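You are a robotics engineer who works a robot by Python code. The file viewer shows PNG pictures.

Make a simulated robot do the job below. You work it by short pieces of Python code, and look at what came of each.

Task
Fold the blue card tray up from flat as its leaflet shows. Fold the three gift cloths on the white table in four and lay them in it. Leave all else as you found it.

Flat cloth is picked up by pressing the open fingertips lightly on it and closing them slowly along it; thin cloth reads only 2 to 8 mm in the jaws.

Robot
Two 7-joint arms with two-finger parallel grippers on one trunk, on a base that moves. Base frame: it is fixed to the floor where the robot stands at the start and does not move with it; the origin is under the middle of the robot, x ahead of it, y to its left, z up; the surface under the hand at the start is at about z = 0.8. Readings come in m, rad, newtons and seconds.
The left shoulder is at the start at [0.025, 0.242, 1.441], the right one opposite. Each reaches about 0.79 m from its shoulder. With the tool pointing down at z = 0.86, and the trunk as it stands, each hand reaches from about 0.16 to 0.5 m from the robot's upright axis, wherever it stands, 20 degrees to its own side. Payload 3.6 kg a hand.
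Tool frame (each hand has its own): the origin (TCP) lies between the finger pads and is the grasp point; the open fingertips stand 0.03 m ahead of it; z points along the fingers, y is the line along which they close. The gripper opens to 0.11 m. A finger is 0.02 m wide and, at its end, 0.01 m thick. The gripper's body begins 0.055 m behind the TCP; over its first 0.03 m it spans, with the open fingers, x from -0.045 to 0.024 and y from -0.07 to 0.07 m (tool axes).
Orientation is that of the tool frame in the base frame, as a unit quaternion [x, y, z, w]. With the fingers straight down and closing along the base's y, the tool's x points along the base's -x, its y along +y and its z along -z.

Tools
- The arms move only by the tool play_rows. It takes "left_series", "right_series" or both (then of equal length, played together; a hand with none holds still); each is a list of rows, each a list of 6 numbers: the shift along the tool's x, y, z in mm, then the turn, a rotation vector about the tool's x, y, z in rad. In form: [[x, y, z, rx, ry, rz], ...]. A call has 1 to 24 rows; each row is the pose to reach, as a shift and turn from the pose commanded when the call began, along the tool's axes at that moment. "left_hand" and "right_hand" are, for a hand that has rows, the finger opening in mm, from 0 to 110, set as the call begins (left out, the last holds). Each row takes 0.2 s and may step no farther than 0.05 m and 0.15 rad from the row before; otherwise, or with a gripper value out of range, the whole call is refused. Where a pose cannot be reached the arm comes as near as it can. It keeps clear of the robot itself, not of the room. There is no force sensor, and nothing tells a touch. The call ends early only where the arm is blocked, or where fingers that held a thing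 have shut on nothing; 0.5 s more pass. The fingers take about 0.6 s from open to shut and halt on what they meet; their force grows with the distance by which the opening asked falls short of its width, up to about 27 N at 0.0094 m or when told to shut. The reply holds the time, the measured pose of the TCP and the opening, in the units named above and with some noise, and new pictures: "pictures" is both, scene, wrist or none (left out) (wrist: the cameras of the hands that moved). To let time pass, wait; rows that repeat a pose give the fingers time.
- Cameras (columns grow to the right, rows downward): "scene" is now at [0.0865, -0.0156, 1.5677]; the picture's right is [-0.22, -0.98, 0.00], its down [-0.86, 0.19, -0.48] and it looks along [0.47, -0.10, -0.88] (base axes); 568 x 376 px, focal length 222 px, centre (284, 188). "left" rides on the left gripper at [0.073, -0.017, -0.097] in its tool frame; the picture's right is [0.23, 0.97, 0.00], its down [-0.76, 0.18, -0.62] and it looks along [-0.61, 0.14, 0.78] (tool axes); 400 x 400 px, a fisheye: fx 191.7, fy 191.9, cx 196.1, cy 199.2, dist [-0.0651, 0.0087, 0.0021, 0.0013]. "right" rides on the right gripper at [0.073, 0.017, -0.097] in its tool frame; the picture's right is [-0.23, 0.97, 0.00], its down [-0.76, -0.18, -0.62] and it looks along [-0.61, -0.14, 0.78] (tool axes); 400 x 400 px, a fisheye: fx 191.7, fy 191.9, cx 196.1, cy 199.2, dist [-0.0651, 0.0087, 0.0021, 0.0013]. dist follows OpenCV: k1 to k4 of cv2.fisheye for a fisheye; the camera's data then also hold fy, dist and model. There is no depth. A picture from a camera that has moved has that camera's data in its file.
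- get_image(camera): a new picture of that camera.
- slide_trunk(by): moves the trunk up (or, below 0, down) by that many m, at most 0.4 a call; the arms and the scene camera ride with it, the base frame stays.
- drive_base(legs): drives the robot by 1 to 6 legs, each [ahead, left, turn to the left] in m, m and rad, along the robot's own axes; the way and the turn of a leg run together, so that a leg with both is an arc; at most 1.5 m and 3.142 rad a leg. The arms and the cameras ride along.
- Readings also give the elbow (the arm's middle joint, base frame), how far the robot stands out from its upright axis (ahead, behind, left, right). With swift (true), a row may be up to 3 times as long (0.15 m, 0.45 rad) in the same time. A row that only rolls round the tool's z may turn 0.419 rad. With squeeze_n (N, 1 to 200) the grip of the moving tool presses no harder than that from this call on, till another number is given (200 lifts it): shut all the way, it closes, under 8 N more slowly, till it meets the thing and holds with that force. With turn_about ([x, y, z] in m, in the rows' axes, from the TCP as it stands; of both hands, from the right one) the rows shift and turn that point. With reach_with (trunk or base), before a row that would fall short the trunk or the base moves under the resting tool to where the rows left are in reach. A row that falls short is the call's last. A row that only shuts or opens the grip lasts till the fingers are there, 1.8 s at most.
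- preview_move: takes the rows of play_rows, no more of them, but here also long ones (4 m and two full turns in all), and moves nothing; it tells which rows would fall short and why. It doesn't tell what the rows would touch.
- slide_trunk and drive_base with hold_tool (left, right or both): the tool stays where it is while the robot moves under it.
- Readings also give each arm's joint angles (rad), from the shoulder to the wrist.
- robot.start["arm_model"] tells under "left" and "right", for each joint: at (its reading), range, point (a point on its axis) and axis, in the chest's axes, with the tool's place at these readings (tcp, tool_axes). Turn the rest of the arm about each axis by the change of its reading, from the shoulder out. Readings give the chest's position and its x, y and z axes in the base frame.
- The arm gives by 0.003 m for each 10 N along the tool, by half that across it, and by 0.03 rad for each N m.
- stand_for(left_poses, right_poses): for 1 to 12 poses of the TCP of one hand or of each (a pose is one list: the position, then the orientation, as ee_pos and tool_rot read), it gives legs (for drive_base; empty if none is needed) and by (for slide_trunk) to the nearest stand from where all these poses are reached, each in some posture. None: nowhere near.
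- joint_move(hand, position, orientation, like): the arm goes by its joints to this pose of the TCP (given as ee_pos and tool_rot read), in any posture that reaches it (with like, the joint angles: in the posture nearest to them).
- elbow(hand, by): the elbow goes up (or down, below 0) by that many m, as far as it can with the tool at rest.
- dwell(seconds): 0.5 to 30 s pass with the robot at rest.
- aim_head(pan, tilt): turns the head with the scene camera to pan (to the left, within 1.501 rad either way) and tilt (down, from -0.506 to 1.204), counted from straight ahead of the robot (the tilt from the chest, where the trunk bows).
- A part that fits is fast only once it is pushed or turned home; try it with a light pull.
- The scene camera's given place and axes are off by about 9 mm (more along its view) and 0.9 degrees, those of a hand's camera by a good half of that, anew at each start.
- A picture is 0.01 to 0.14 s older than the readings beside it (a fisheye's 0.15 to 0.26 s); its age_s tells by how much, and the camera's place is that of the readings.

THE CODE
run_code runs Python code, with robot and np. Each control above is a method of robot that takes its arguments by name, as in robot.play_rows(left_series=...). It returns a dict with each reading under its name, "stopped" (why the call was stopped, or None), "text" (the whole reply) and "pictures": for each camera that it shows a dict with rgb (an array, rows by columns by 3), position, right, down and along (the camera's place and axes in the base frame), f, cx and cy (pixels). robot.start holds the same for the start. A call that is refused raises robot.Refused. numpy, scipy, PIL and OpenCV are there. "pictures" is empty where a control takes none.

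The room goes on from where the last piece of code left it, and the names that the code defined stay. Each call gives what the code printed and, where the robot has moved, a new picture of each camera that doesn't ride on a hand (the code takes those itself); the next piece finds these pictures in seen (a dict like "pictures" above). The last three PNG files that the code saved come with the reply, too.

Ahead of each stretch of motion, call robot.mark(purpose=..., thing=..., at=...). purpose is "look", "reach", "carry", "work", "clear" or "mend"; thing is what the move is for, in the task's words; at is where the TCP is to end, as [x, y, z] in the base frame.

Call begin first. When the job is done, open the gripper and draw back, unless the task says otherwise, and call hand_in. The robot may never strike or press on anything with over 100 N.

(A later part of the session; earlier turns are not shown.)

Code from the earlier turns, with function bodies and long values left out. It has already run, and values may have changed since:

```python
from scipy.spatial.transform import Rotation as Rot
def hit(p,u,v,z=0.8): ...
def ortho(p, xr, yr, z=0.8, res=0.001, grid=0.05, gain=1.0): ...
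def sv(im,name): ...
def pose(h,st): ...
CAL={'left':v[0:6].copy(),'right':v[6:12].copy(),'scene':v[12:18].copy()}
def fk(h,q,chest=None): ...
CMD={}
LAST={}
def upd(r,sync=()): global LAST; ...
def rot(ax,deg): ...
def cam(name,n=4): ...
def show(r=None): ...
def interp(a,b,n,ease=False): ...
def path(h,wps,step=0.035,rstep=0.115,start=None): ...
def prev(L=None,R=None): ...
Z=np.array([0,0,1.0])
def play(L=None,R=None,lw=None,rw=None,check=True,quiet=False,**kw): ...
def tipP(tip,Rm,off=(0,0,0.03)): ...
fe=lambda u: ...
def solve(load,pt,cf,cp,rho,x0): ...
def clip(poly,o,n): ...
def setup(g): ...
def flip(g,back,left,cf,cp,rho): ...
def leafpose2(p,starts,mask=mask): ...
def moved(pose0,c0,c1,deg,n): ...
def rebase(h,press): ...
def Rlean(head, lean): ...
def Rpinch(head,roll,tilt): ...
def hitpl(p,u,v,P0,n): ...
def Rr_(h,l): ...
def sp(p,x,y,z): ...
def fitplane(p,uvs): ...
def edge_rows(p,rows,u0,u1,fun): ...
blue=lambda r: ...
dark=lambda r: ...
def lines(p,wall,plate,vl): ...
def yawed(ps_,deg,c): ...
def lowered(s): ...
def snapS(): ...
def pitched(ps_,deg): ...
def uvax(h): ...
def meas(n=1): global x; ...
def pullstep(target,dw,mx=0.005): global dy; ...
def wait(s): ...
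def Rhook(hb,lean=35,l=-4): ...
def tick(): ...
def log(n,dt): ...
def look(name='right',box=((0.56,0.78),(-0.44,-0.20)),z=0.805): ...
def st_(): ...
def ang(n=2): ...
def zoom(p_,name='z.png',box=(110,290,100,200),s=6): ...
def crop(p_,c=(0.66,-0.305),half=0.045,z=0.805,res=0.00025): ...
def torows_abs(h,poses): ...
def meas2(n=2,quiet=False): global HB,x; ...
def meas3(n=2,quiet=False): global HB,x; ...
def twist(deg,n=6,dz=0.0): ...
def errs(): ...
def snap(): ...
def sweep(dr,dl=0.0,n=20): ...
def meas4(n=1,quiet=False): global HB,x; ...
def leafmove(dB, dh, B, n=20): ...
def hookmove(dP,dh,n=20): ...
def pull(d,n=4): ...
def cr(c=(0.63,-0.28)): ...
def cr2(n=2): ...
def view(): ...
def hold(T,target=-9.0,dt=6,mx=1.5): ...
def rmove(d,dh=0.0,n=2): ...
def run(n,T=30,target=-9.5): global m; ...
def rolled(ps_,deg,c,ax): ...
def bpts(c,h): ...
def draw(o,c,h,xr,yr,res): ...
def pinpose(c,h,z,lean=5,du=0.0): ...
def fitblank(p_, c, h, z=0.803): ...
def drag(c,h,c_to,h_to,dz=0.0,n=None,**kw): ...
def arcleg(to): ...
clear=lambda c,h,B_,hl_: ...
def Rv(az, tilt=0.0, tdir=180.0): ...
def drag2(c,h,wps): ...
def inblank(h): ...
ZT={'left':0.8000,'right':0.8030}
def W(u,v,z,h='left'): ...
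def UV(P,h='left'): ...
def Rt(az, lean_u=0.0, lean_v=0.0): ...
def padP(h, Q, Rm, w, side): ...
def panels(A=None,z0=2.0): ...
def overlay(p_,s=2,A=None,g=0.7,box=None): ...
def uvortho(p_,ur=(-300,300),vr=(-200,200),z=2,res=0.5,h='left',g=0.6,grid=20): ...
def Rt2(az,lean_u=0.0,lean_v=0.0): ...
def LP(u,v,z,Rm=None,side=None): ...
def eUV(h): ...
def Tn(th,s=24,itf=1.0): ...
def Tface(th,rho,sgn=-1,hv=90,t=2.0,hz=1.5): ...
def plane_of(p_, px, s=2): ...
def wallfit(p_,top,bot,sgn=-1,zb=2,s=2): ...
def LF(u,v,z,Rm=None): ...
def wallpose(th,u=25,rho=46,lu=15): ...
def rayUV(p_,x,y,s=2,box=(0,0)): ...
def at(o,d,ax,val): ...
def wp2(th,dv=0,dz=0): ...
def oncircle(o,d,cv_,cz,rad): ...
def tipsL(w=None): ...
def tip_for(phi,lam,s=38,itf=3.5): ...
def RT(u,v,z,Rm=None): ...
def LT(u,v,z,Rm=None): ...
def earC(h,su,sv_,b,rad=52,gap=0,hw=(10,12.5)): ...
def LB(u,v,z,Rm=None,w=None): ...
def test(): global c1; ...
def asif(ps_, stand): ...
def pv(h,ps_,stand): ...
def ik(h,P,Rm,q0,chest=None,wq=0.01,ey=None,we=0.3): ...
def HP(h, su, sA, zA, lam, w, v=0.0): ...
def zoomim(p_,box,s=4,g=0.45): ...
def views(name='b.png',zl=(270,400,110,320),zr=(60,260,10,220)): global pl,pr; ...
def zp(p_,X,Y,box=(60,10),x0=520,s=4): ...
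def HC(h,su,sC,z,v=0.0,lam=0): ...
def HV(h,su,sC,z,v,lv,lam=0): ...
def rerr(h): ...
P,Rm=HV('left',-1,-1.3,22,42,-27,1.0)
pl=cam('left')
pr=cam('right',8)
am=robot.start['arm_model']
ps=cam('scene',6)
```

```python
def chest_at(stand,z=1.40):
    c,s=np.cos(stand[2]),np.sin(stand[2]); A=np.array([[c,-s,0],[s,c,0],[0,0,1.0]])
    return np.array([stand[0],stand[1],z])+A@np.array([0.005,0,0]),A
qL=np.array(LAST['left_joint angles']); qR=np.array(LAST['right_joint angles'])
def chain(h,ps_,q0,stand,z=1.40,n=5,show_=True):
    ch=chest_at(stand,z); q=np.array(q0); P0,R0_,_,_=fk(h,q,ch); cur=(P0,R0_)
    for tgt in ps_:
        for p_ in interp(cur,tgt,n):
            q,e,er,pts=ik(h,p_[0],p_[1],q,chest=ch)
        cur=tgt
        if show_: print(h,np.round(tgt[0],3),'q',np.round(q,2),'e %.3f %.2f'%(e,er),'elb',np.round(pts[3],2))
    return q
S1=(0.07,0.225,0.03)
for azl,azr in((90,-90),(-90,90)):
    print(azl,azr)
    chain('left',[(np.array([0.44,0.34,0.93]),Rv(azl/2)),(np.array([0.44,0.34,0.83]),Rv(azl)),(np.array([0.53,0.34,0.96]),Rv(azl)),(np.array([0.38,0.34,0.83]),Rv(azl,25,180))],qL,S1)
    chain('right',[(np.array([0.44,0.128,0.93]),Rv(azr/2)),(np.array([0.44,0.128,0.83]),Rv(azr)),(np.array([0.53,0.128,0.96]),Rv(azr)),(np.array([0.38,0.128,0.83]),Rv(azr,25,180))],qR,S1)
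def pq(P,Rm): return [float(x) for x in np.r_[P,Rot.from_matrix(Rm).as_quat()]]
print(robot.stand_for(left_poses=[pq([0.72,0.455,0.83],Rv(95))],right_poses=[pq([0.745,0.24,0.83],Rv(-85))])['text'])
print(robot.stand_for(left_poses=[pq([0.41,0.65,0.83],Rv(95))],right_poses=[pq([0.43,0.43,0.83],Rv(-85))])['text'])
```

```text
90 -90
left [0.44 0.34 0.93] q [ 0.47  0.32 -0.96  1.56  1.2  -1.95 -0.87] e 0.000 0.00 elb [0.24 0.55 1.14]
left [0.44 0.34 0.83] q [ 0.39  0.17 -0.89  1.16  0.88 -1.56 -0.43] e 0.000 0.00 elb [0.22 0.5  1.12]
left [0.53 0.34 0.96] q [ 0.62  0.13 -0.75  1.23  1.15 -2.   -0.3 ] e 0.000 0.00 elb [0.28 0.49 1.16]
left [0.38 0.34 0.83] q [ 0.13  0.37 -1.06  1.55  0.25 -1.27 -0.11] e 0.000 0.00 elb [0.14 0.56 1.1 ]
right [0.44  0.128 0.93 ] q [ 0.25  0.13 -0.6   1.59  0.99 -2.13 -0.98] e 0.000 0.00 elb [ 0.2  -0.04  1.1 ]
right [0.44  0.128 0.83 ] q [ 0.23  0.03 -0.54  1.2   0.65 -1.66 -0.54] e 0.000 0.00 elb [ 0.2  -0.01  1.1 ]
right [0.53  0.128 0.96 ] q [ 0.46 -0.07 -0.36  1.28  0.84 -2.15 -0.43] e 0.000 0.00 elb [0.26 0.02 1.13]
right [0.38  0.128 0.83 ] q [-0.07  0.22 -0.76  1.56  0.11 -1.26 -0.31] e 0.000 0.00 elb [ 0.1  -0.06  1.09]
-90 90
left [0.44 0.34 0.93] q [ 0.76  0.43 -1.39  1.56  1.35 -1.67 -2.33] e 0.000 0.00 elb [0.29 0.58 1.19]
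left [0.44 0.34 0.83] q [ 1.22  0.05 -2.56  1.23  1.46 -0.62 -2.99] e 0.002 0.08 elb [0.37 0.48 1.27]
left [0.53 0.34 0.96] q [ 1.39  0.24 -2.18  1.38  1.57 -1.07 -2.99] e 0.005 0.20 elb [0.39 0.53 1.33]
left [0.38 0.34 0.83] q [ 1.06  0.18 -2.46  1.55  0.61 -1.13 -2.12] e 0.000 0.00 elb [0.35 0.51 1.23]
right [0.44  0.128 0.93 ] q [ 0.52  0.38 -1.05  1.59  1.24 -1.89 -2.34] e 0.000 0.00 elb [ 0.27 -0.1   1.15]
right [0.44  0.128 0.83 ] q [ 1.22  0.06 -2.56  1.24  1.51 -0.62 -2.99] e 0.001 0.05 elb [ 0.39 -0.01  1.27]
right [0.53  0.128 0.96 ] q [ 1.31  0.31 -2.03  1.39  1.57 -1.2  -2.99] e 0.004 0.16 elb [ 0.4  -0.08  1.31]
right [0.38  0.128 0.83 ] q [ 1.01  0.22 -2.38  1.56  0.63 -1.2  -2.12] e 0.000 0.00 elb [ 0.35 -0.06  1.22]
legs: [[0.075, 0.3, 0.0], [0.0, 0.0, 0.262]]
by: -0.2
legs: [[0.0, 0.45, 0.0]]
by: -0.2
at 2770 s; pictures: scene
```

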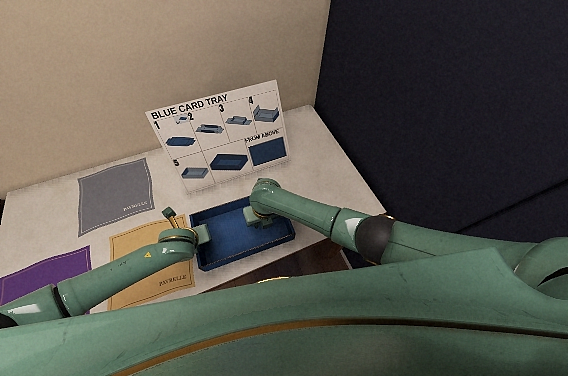

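```python
S1=(0.07,0.225,0.03)
rl,rr_=asif([(np.array([0.44,0.345,0.965]),Rv(91)),(np.array([0.44,0.125,0.965]),Rv(-89))],S1)
PL,RLm=CMD['left']; PR,RRm=CMD['right']
L=path('left',[(PL-RLm[:,2]*0.075,RLm,3),rl],step=0.04,rstep=0.14)
R=path('right',[(PR+Z*0.09,RRm,3),rr_],step=0.04,rstep=0.14)
print(len(L),len(R),prev(L,R))
robot.mark(purpose='clear',thing='blue card tray',at=rl[0].tolist())
play(L=L[:3],R=R[:3],lw=24,rw=24,squeeze_n=200,quiet=True)
robot.mark(purpose='reach',thing='yellow gift cloth',at=rl[0].tolist())
play(L=L[3:],R=R[3:],lw=50,rw=50)
ps=cam('scene');pl=cam('left');pr=cam('right')
sv(zoomim(ps,(130,360,150,310),4,0.55),'a.png')
sv(zoomim(pl,(0,400,0,400),2,0.5),'b.png')
sv(zoomim(pr,(0,400,0,400),2,0.5),'c.png')
```

```text
14 16 every row is in reach
left [ 0.4649 -0.0413  0.9648] err mm [ 0.5 -0.  -0.2] rot err [0.002 0.001 0.001] w 0.0496 elbow [0.2531, 0.1491, 1.1079] q [0.293, 0.117, -0.564, 1.669, 1.105, -2.321, -0.131]
right [ 0.4226 -0.2564  0.9651] err mm [0.4 0.8 0.1] rot err [ 0.001 -0.002  0.001] w 0.0496 elbow [0.1422, -0.306, 1.0989] q [0.173, -0.087, -0.339, 1.696, 0.857, -2.374, -0.333]
t 2774.6 stopped None base [0.0783, -0.0881, -0.163] out [0.44, 0.31, 0.33, 0.3] chest [0.0843, -0.0887, 1.4021]
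at 2775 s; pictures: scene, a.png, b.png, c.png
```

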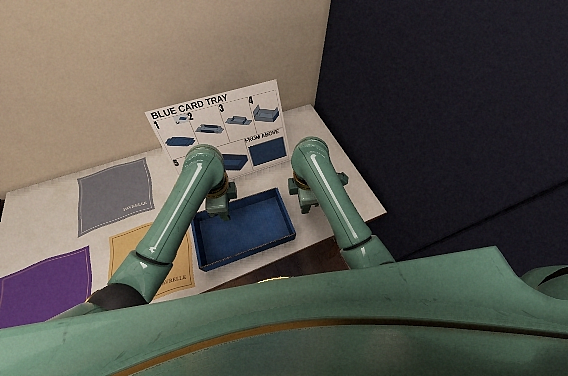

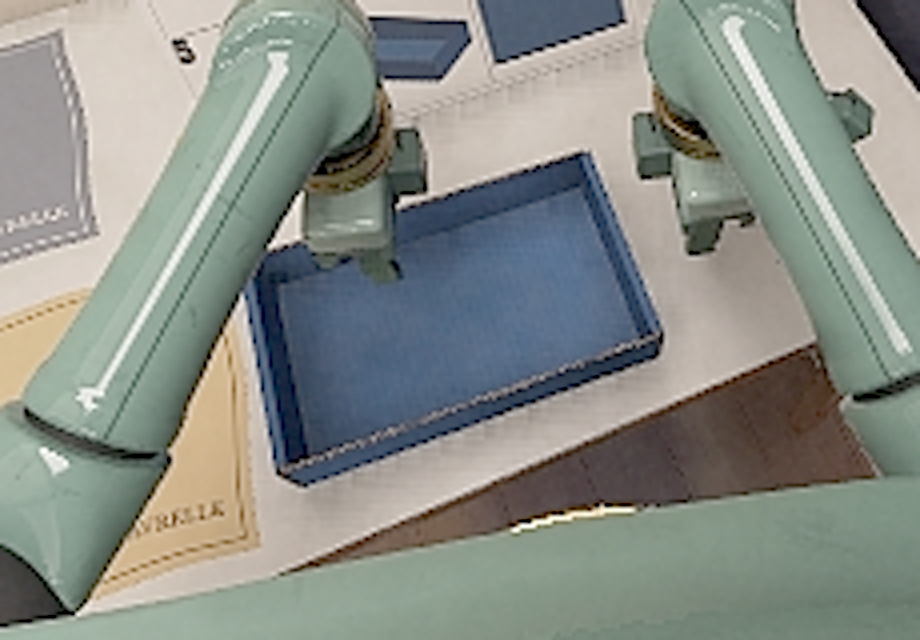

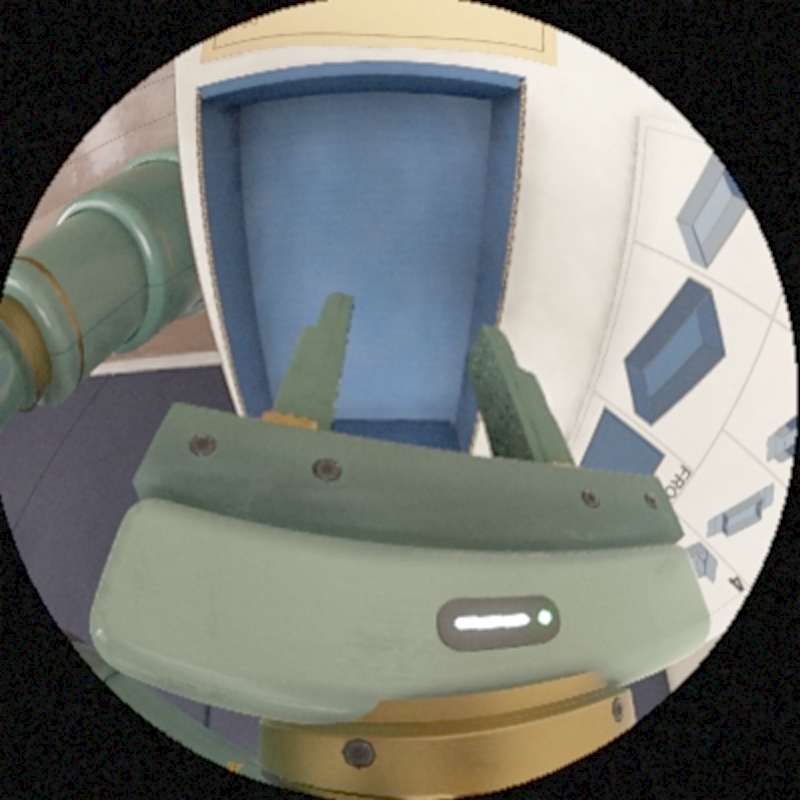

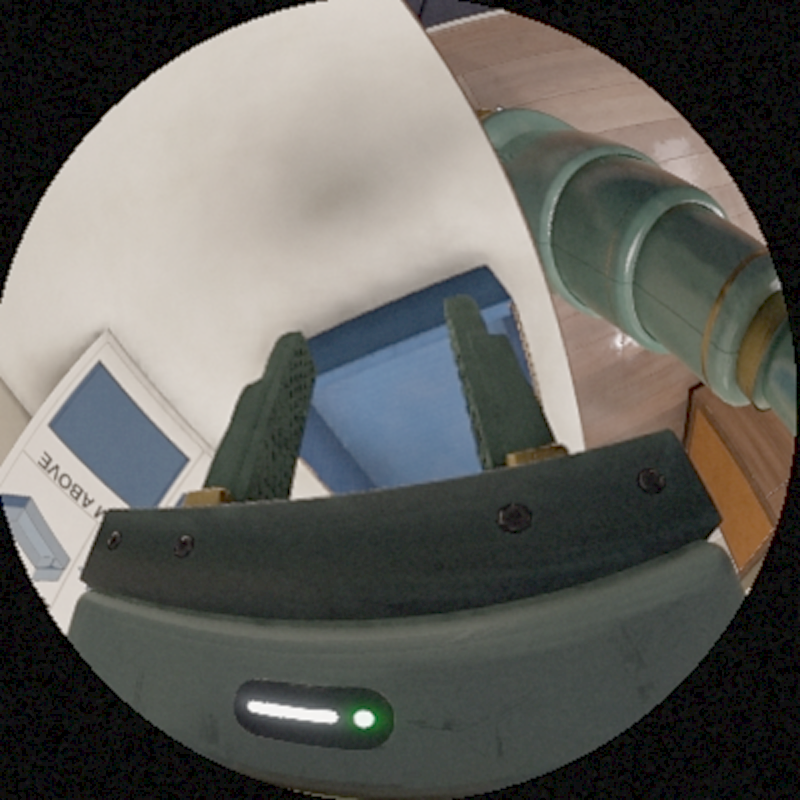

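```python
show()
for uv in[(346,193),(344,215),(372,255),(385,250),(365,280)]:
    print(uv,[np.round(hit(pr,uv[0],uv[1],z),2) for z in(0,0.4,0.75)])
sv(zoomim(pr,(290,400,150,310),6,0.5),'a.png')
```

```text
left [ 0.4649 -0.0413  0.9648] err mm [ 0.5 -0.  -0.2] rot err [0.002 0.001 0.001] w 0.0496 elbow [0.2531, 0.1491, 1.1079] q [0.293, 0.117, -0.564, 1.669, 1.105, -2.321, -0.131]
right [ 0.4226 -0.2564  0.9651] err mm [0.4 0.8 0.1] rot err [ 0.001 -0.002  0.001] w 0.0496 elbow [0.1422, -0.306, 1.0989] q [0.173, -0.087, -0.339, 1.696, 0.857, -2.374, -0.333]
t 2774.6 stopped None base [0.0783, -0.0881, -0.163] out [0.44, 0.31, 0.33, 0.3] chest [0.0843, -0.0887, 1.4021]
(346, 193) [array([-0.6 ,  0.93,  0.  ]), array([-0.22,  0.46,  0.4 ]), array([0.11, 0.04, 0.75])]
(344, 215) [array([-0.63,  1.26,  0.  ]), array([-0.24,  0.66,  0.4 ]), array([0.1 , 0.14, 0.75])]
(372, 255) [array([-1.95,  3.11,  0.  ]), array([-1.06,  1.81,  0.4 ]), array([-0.28,  0.67,  0.75])]
(385, 250) [array([-2.54,  3.37,  0.  ]), array([-1.43,  1.97,  0.4 ]), array([-0.45,  0.74,  0.75])]
(365, 280) [array([-2.7 ,  5.19,  0.  ]), array([-1.53,  3.1 ,  0.4 ]), array([-0.5 ,  1.27,  0.75])]
at 2775 s; pictures: a.png
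```

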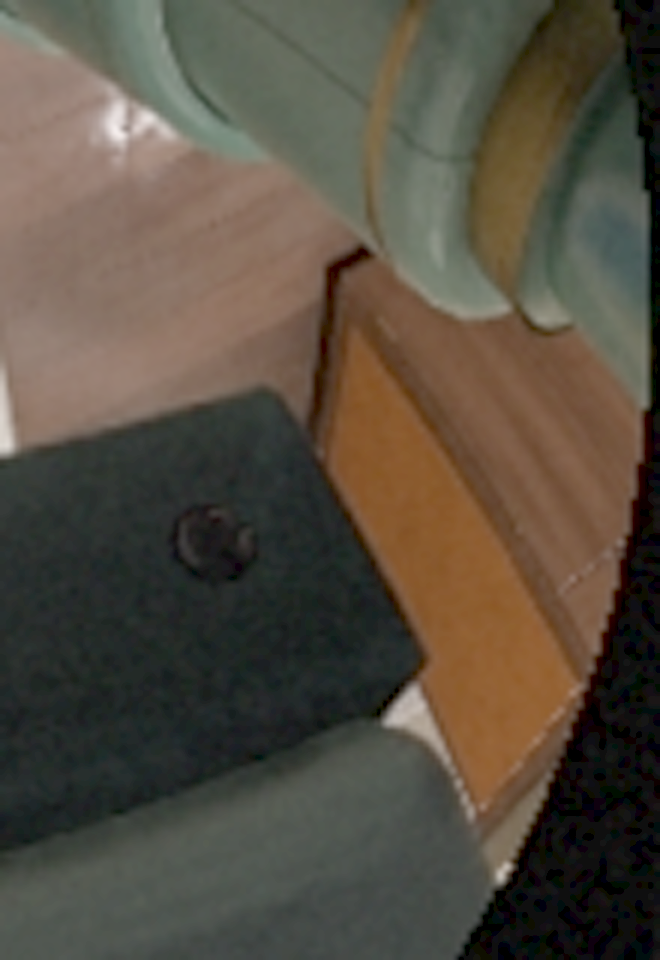

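```python
robot.mark(purpose='reach',thing='yellow gift cloth',at=[0.44,0.345,0.965])
r=robot.drive_base(legs=[arcleg(S1)]); upd(r,('left','right')); show()
ps=cam('scene',6);pl=cam('left',6);pr=cam('right',6)
sv(zoomim(ps,(0,568,0,376),2,0.6),'a.png')
sv(np.hstack([zoomim(pl,(0,400,0,400),2,0.7),zoomim(pr,(0,400,0,400),2,0.7)]),'b.png')
box=((0.27,0.62),(0.06,0.41))
sv(np.hstack([ortho(p_,box[0],box[1],0.802,0.0007,0.05) for p_ in(pl,ps,pr)]),'c.png')
```

```text
left [0.4413 0.3432 0.9643] err mm [0. 0. 0.] rot err [0. 0. 0.] w 0.0496 elbow [0.196, 0.4889, 1.1091] q [0.295, 0.119, -0.565, 1.665, 1.101, -2.314, -0.134]
right [0.4407 0.1239 0.9648] err mm [0. 0. 0.] rot err [0. 0. 0.] w 0.0496 elbow [0.1839, 0.0, 1.1002] q [0.202, -0.012, -0.414, 1.695, 0.949, -2.368, -0.246]
t 2778.4 stopped None base [0.0685, 0.224, 0.025] out [0.44, 0.32, 0.33, 0.3] chest [0.0769, 0.2235, 1.4025]
at 2778 s; pictures: scene, a.png, b.png, c.png
```

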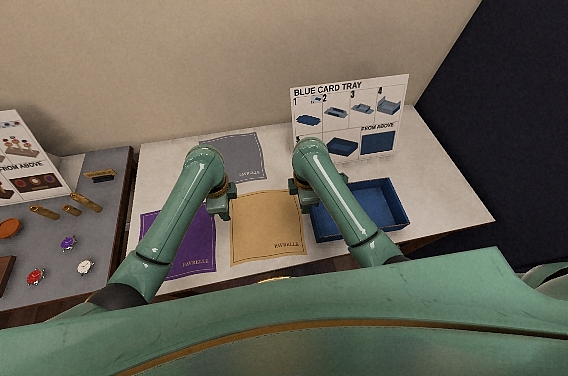

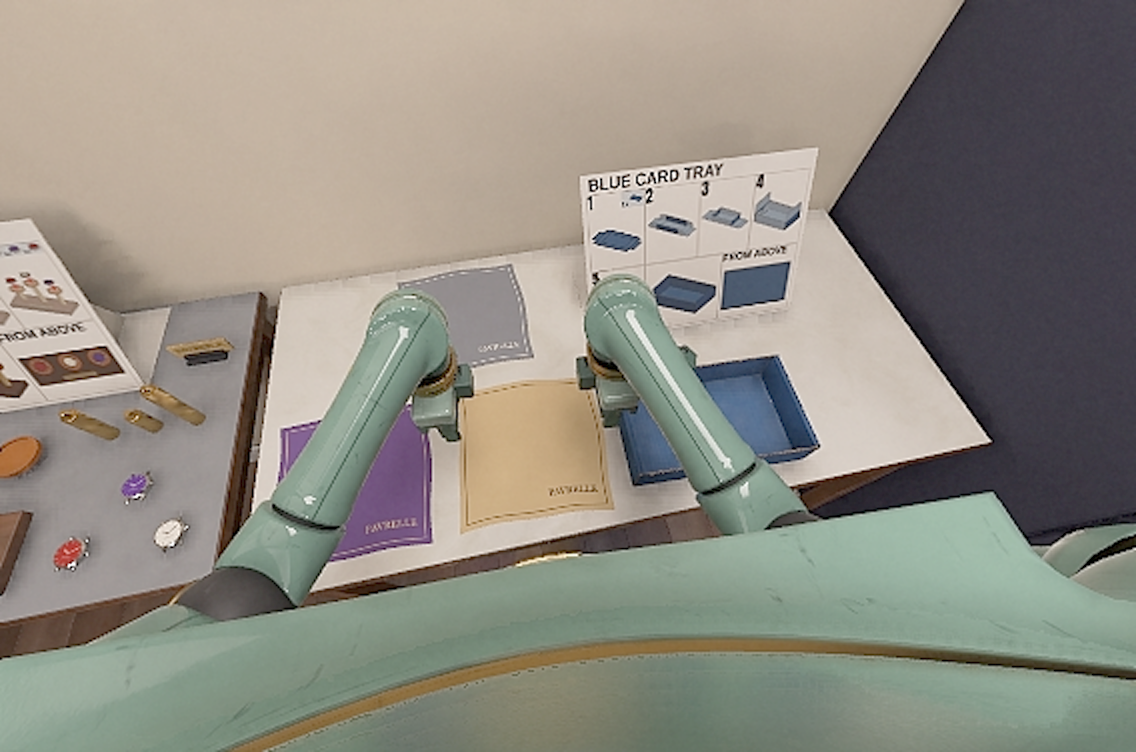

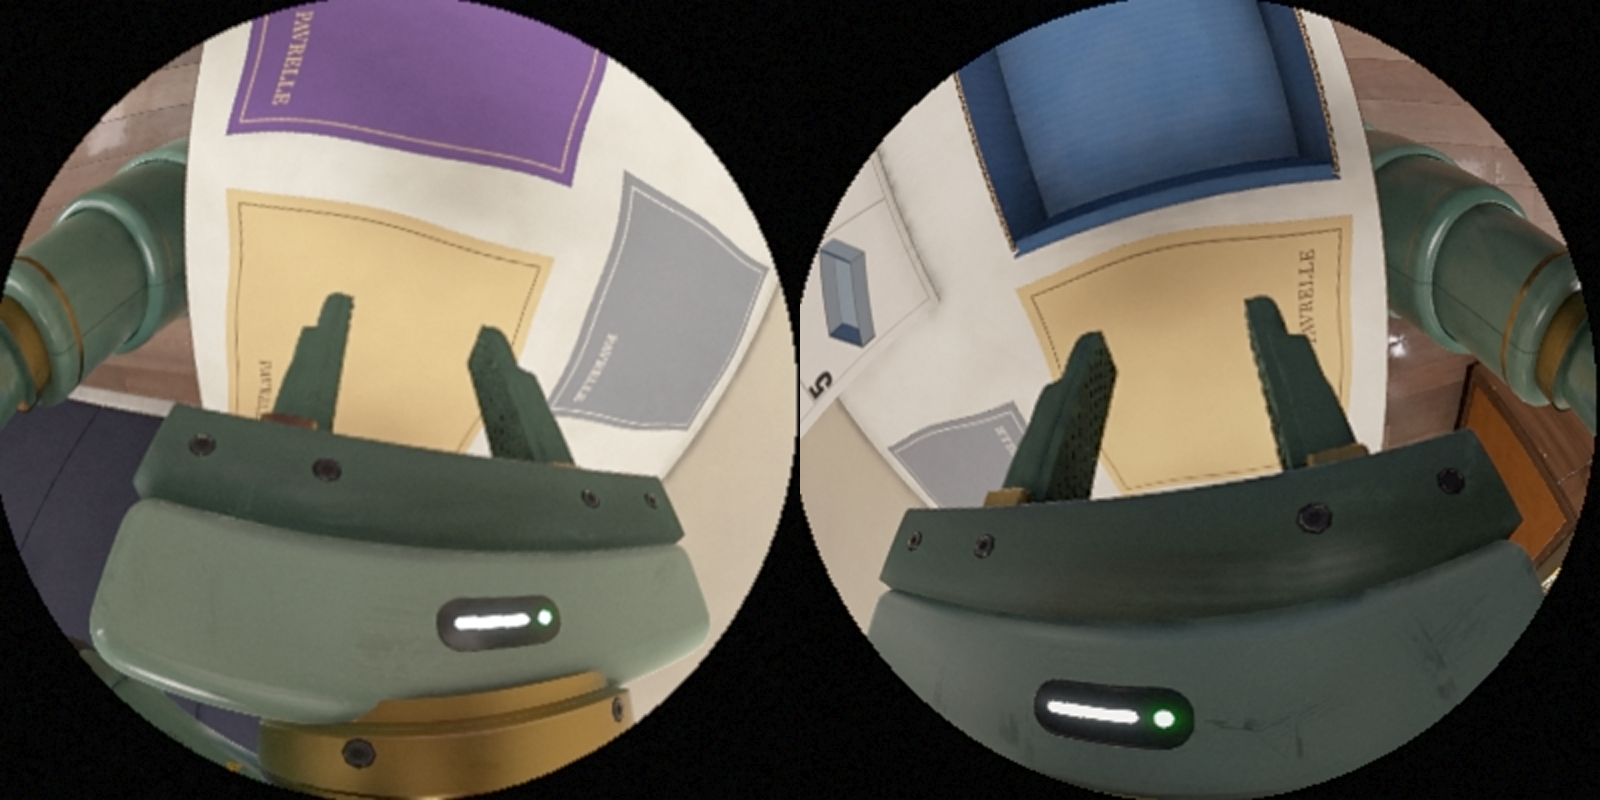

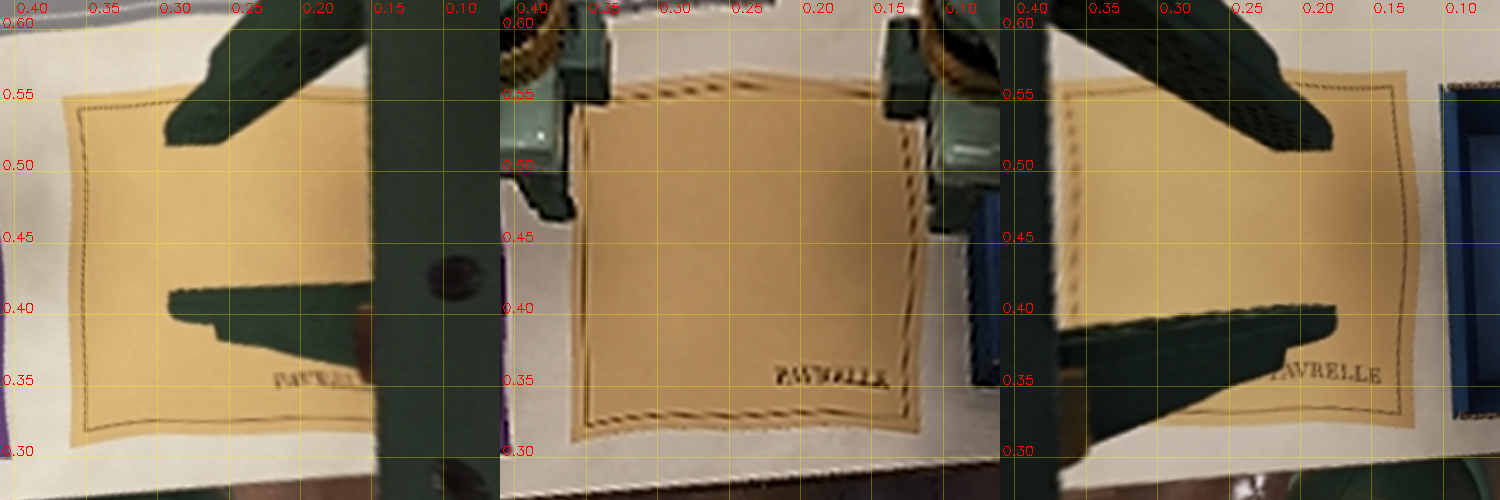

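```python
def TP(x,y,z,Rm): return (tipP([x,y,z],Rm),Rm)
def ez(h): return np.round((pose(h,LAST)[0]-CMD[h][0])*1000,1)
def rer(h): return np.round(np.degrees(Rot.from_matrix(pose(h,LAST)[1]@CMD[h][1].T).as_rotvec()),1)
def st2(): print('L',ez('left'),rer('left'),LAST['left_width'],'| R',ez('right'),rer('right'),LAST['right_width'])
RYL,RYR=Rv(92),Rv(-88)
gl,gr=(0.432,0.338),(0.446,0.140)
L=path('left',[TP(*gl,0.815,RYL)+(4,),TP(*gl,0.806,RYL),TP(*gl,0.802,RYL)])
R=path('right',[TP(*gr,0.817,RYR)+(4,),TP(*gr,0.808,RYR),TP(*gr,0.804,RYR)])
robot.mark(purpose='reach',thing='yellow gift cloth',at=L[-1][0].tolist())
play(L=L,R=R,lw=50,rw=50,quiet=True); st2()
pl=cam('left',4);pr=cam('right',4)
sv(np.hstack([zoomim(pl,(0,400,0,400),2,0.7),zoomim(pr,(0,400,0,400),2,0.7)]),'b.png')
```

```text
L [-0.9  0.8  0.4] [ 0.1 -0.1  0.3] 0.0496 | R [ 0.  -0.7 -0.1] [ 0.2  0.2 -0.1] 0.0496
at 2781 s; pictures: scene, b.png
```

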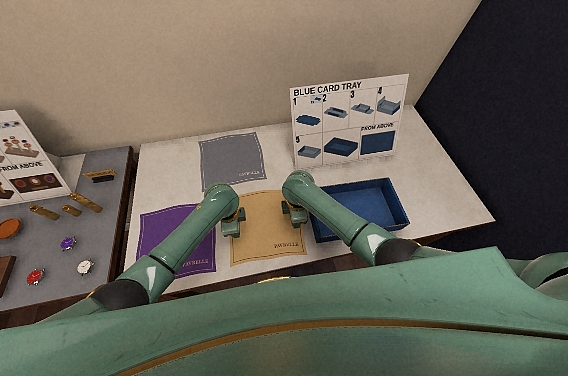

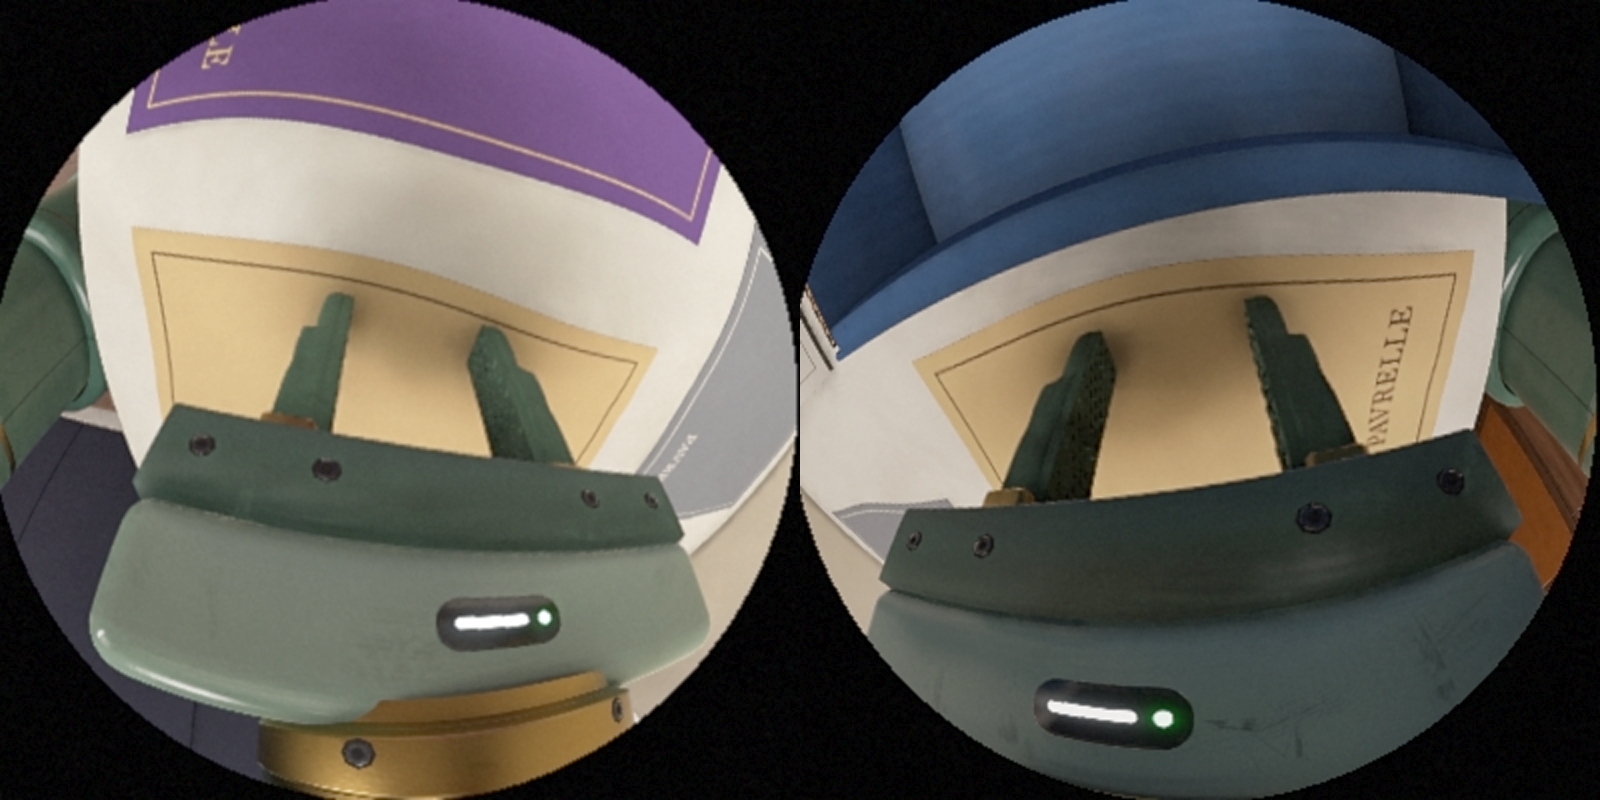

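```python
for nm,p_,pts in(('L',pl,[(133,228),(657,349),(353,295),(483,326)]),('R',pr,[(1473-800,251),(914-800,361),(1245-800,299),(1102-800,332)])):
    X=[hit(p_,u/2-0.25,v/2-0.25,0.8025 if nm=='L' else 0.803) for u,v in pts]
    print(nm,np.round(X,4).tolist(),'mid corners',np.round((X[0]+X[1])/2,4),'mid tips',np.round((X[2]+X[3])/2,4))
L=path('left',[TP(*gl,0.8005,RYL)]); R=path('right',[TP(*gr,0.8015,RYR)])
play(L=L,R=R,quiet=True); st2()
```

```text
L [[0.3086, 0.3618, 0.8025], [0.5479, 0.3681, 0.8025], [0.4048, 0.3477, 0.8025], [0.456, 0.3487, 0.8025]] mid corners [0.4283 0.365  0.8025] mid tips [0.4304 0.3482 0.8025]
R [[0.3227, 0.1169, 0.803], [0.5672, 0.123, 0.803], [0.4195, 0.1301, 0.803], [0.4711, 0.133, 0.803]] mid corners [0.4449 0.12   0.803 ] mid tips [0.4453 0.1316 0.803 ]
L [-0.9  0.8  0.5] [ 0.2 -0.1  0.3] 0.0495 | R [ 0.5 -0.6  1.2] [ 0.2 -0.1 -0.1] 0.0495
at 2781 s; pictures: scene
```

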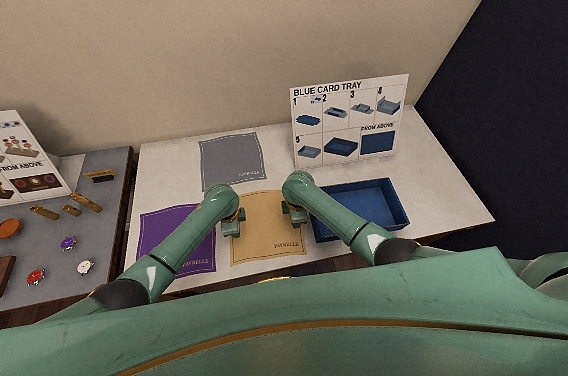

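```python
play(L=path('left',[TP(*gl,0.798,RYL)]),quiet=True); st2()
```

```text
L [-0.5  0.3  2.8] [0.2 0.  0.1] 0.0496 | R [ 0.2 -0.6  1.2] [ 0.2 -0.1 -0.1] 0.0496
at 2782 s; pictures: scene
```

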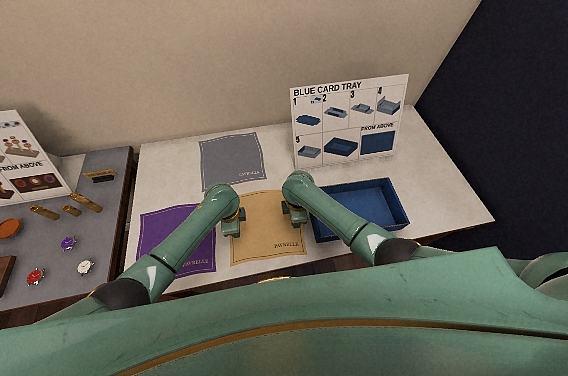

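```python
robot.mark(purpose='work',thing='yellow gift cloth',at=TP(*gl,0.799,RYL)[0].tolist())
play(L=path('left',[TP(*gl,0.799,RYL)+(7,)]),R=path('right',[TP(*gr,0.8015,RYR)+(7,)]),lw=0,rw=0,squeeze_n=7,quiet=True); st2(); print(LAST['t'])
def wr(name='b.png',g=0.7,n=4):
    global pl,pr
    pl=cam('left',n);pr=cam('right',n)
    sv(np.hstack([zoomim(pl,(0,400,0,400),2,g),zoomim(pr,(0,400,0,400),2,g)]),name)
def sc(box=(180,420,120,300),s=4,name='a.png',g=0.6,n=4):
    global ps
    ps=cam('scene',n); sv(zoomim(ps,box,s,g),name)
wr(); sc()
```

```text
L [-0.4 -0.3  1.5] [ 0.   0.  -0.1] 0.0023 | R [0.2 0.  1.1] [ 0.1 -0.2 -0.1] 0.0022
2786.3
at 2786 s; pictures: scene, b.png, a.png
```

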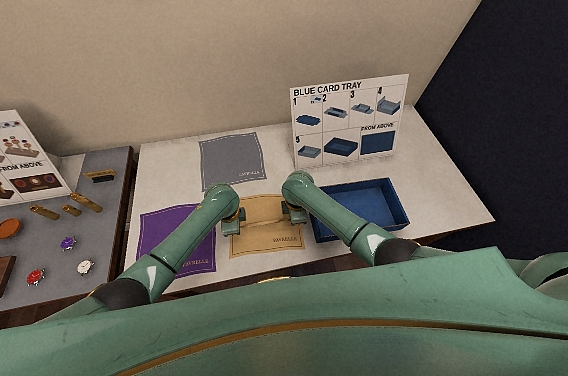

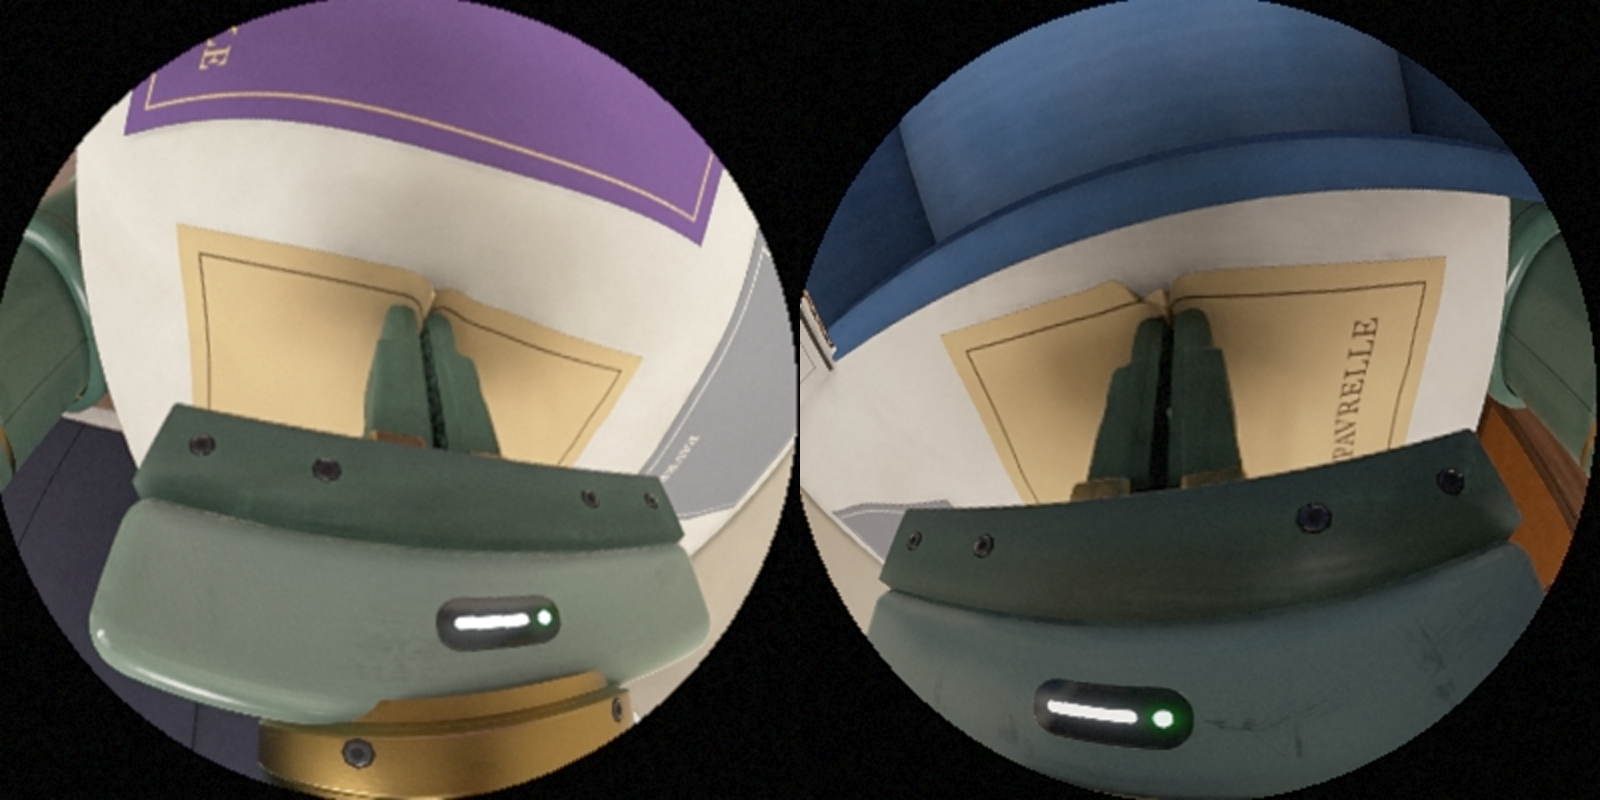

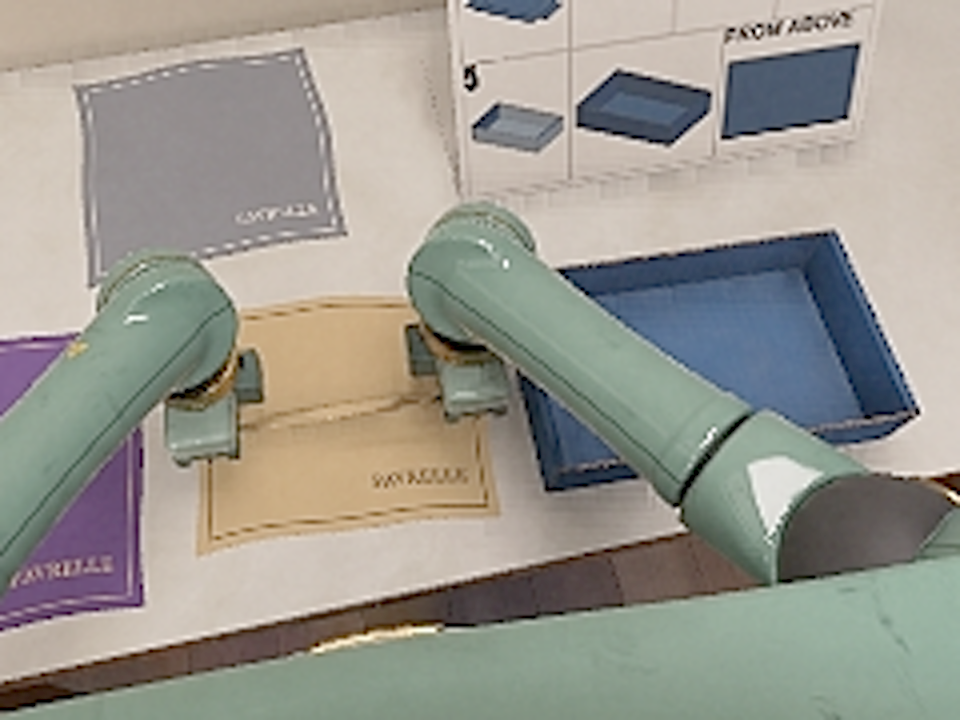

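```python
for nm,p_,pts in(('L',pl,[(177,223),(643,357)]),('R',pr,[(1446-800,256),(941-800,336)])):
    X=[hit(p_,u/2-0.25,v/2-0.25,0.801 if nm=='L' else 0.803) for u,v in pts]
    print(nm,np.round(X,4).tolist(),'mid corners',np.round((X[0]+X[1])/2,4))
def two(wl,step=0.03):
    # wl: list of (dx,dy,tipz above table,lean[,n]) for both hands from the pinch points
    Ls=[];Rs=[]
    for w in wl:
        dx,dy,z,lean=w[:4]; n=w[4:] 
        Ls.append(TP(gl[0]+dx,gl[1]+dy,0.8008+z,rot([0,1,0],lean)@RYL)+tuple(n)); Rs.append(TP(gr[0]+dx,gr[1]+dy,0.8028+z,rot([0,1,0],lean)@RYR)+tuple(n))
    return path('left',Ls,step=step),path('right',Rs,step=step)
L,R=two([(0,0,0.02,0,2),(0.01,0,0.07,0,2),(0.06,0,0.125,0,3)])
robot.mark(purpose='work',thing='yellow gift cloth',at=L[-1][0].tolist())
play(L=L,R=R,lw=0,rw=0,squeeze_n=20,quiet=True); st2()
wr(); sc()
```

```text
L [[0.3318, 0.3648, 0.801], [0.5414, 0.3599, 0.801]] mid corners [0.4366 0.3623 0.801 ]
R [[0.3397, 0.1193, 0.803], [0.5417, 0.1163, 0.803]] mid corners [0.4407 0.1178 0.803 ]
L [-0.1  0.4  0.4] [-0.2 -0.  -0.1] 0.0021 | R [ 0.5 -0.3 -0.1] [ 0.2 -0.1 -0.1] 0.0021
at 2790 s; pictures: scene, b.png, a.png
```

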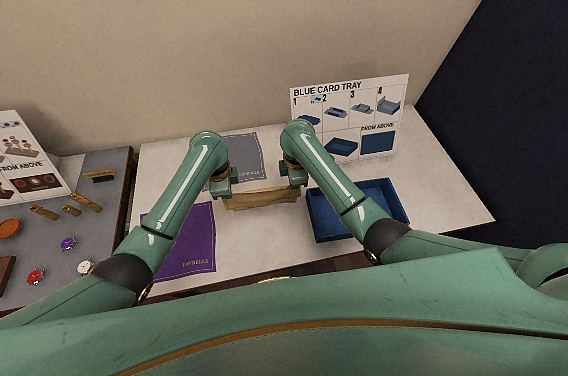

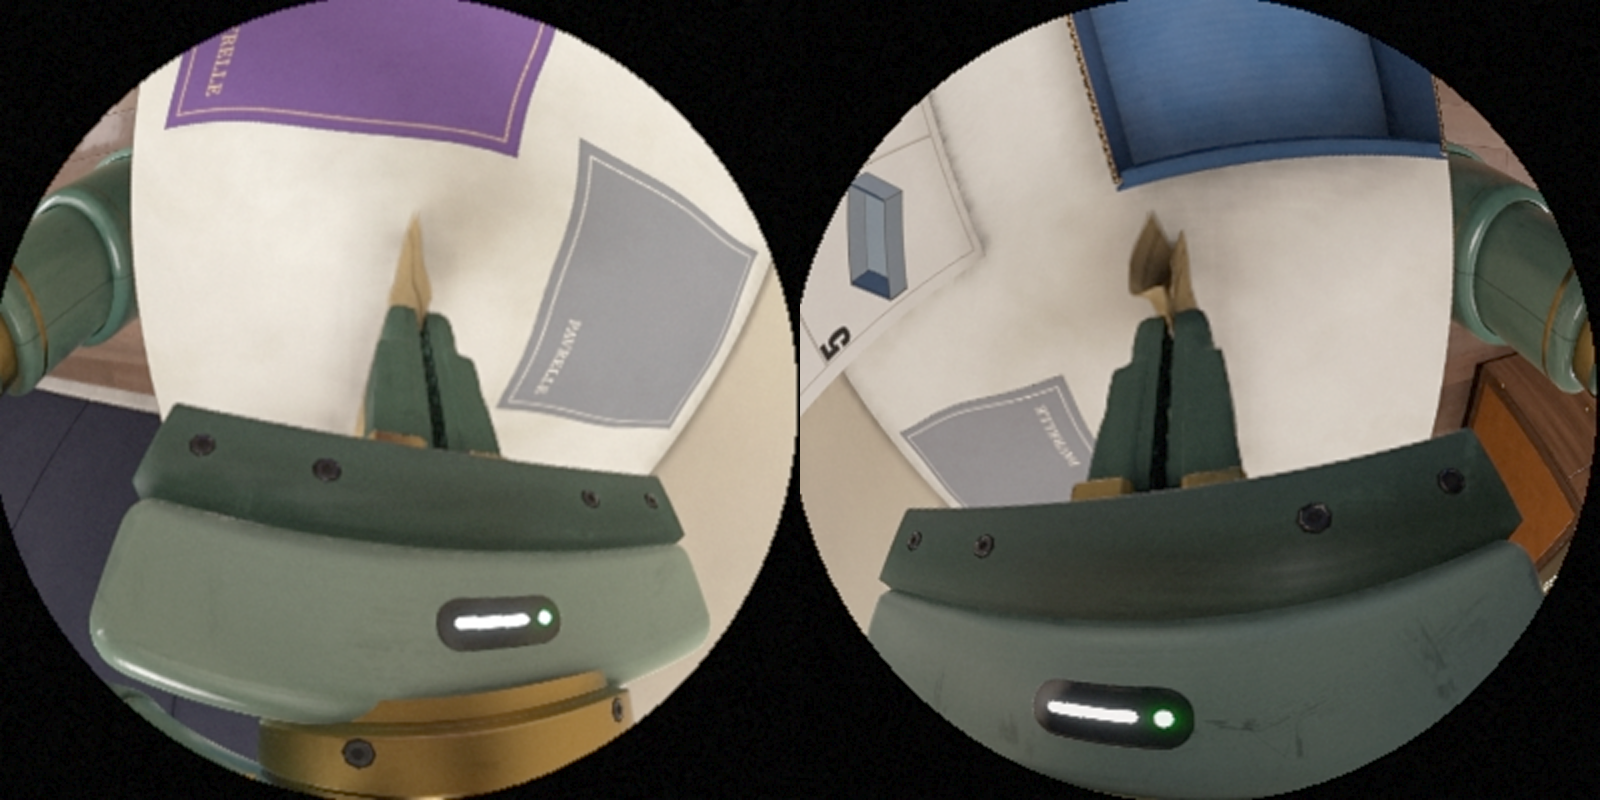

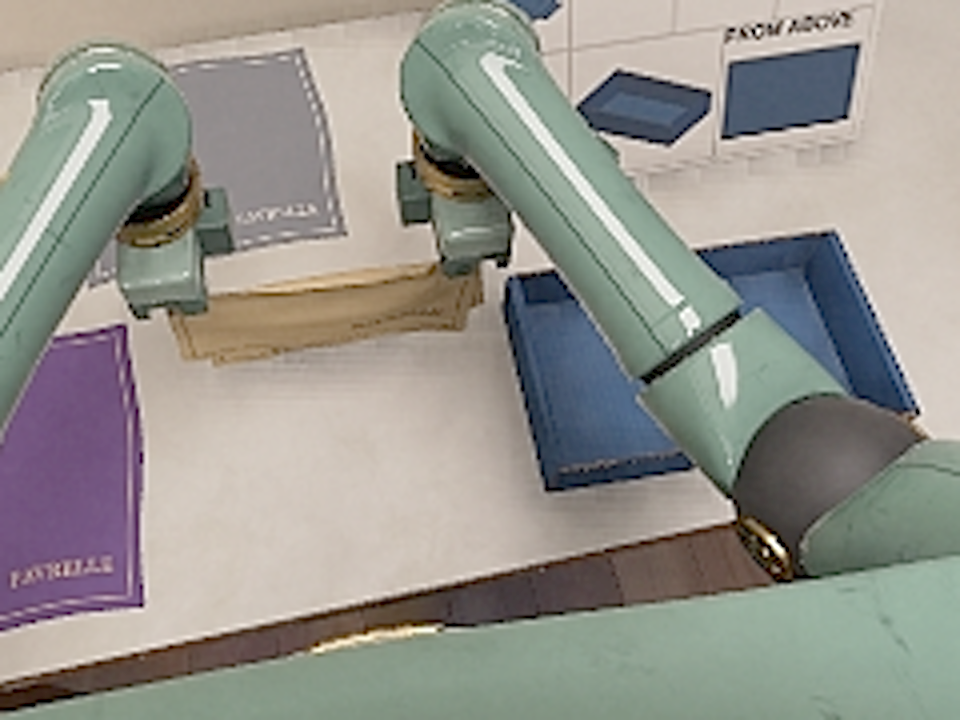

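```python
L,R=two([(0.05,0,0.108,-2,1),(0.03,0,0.088,-7,1),(0.005,0,0.066,-12,1),(-0.02,0,0.045,-18,1),(-0.042,0,0.027,-24,1),(-0.06,0,0.014,-30,1)],step=0.022)
print(len(L),prev(L,R))
robot.mark(purpose='work',thing='yellow gift cloth',at=L[-1][0].tolist())
play(L=L,R=R,quiet=True); st2()
wr(); sc()
```

```text
11 every row is in reach
L [-0.8  0.2  1.2] [ 0.1 -0.2 -0.1] 0.0021 | R [ 0.2 -0.2  0. ] [ 0.2  0.  -0.1] 0.0021
at 2792 s; pictures: scene, b.png, a.png
```

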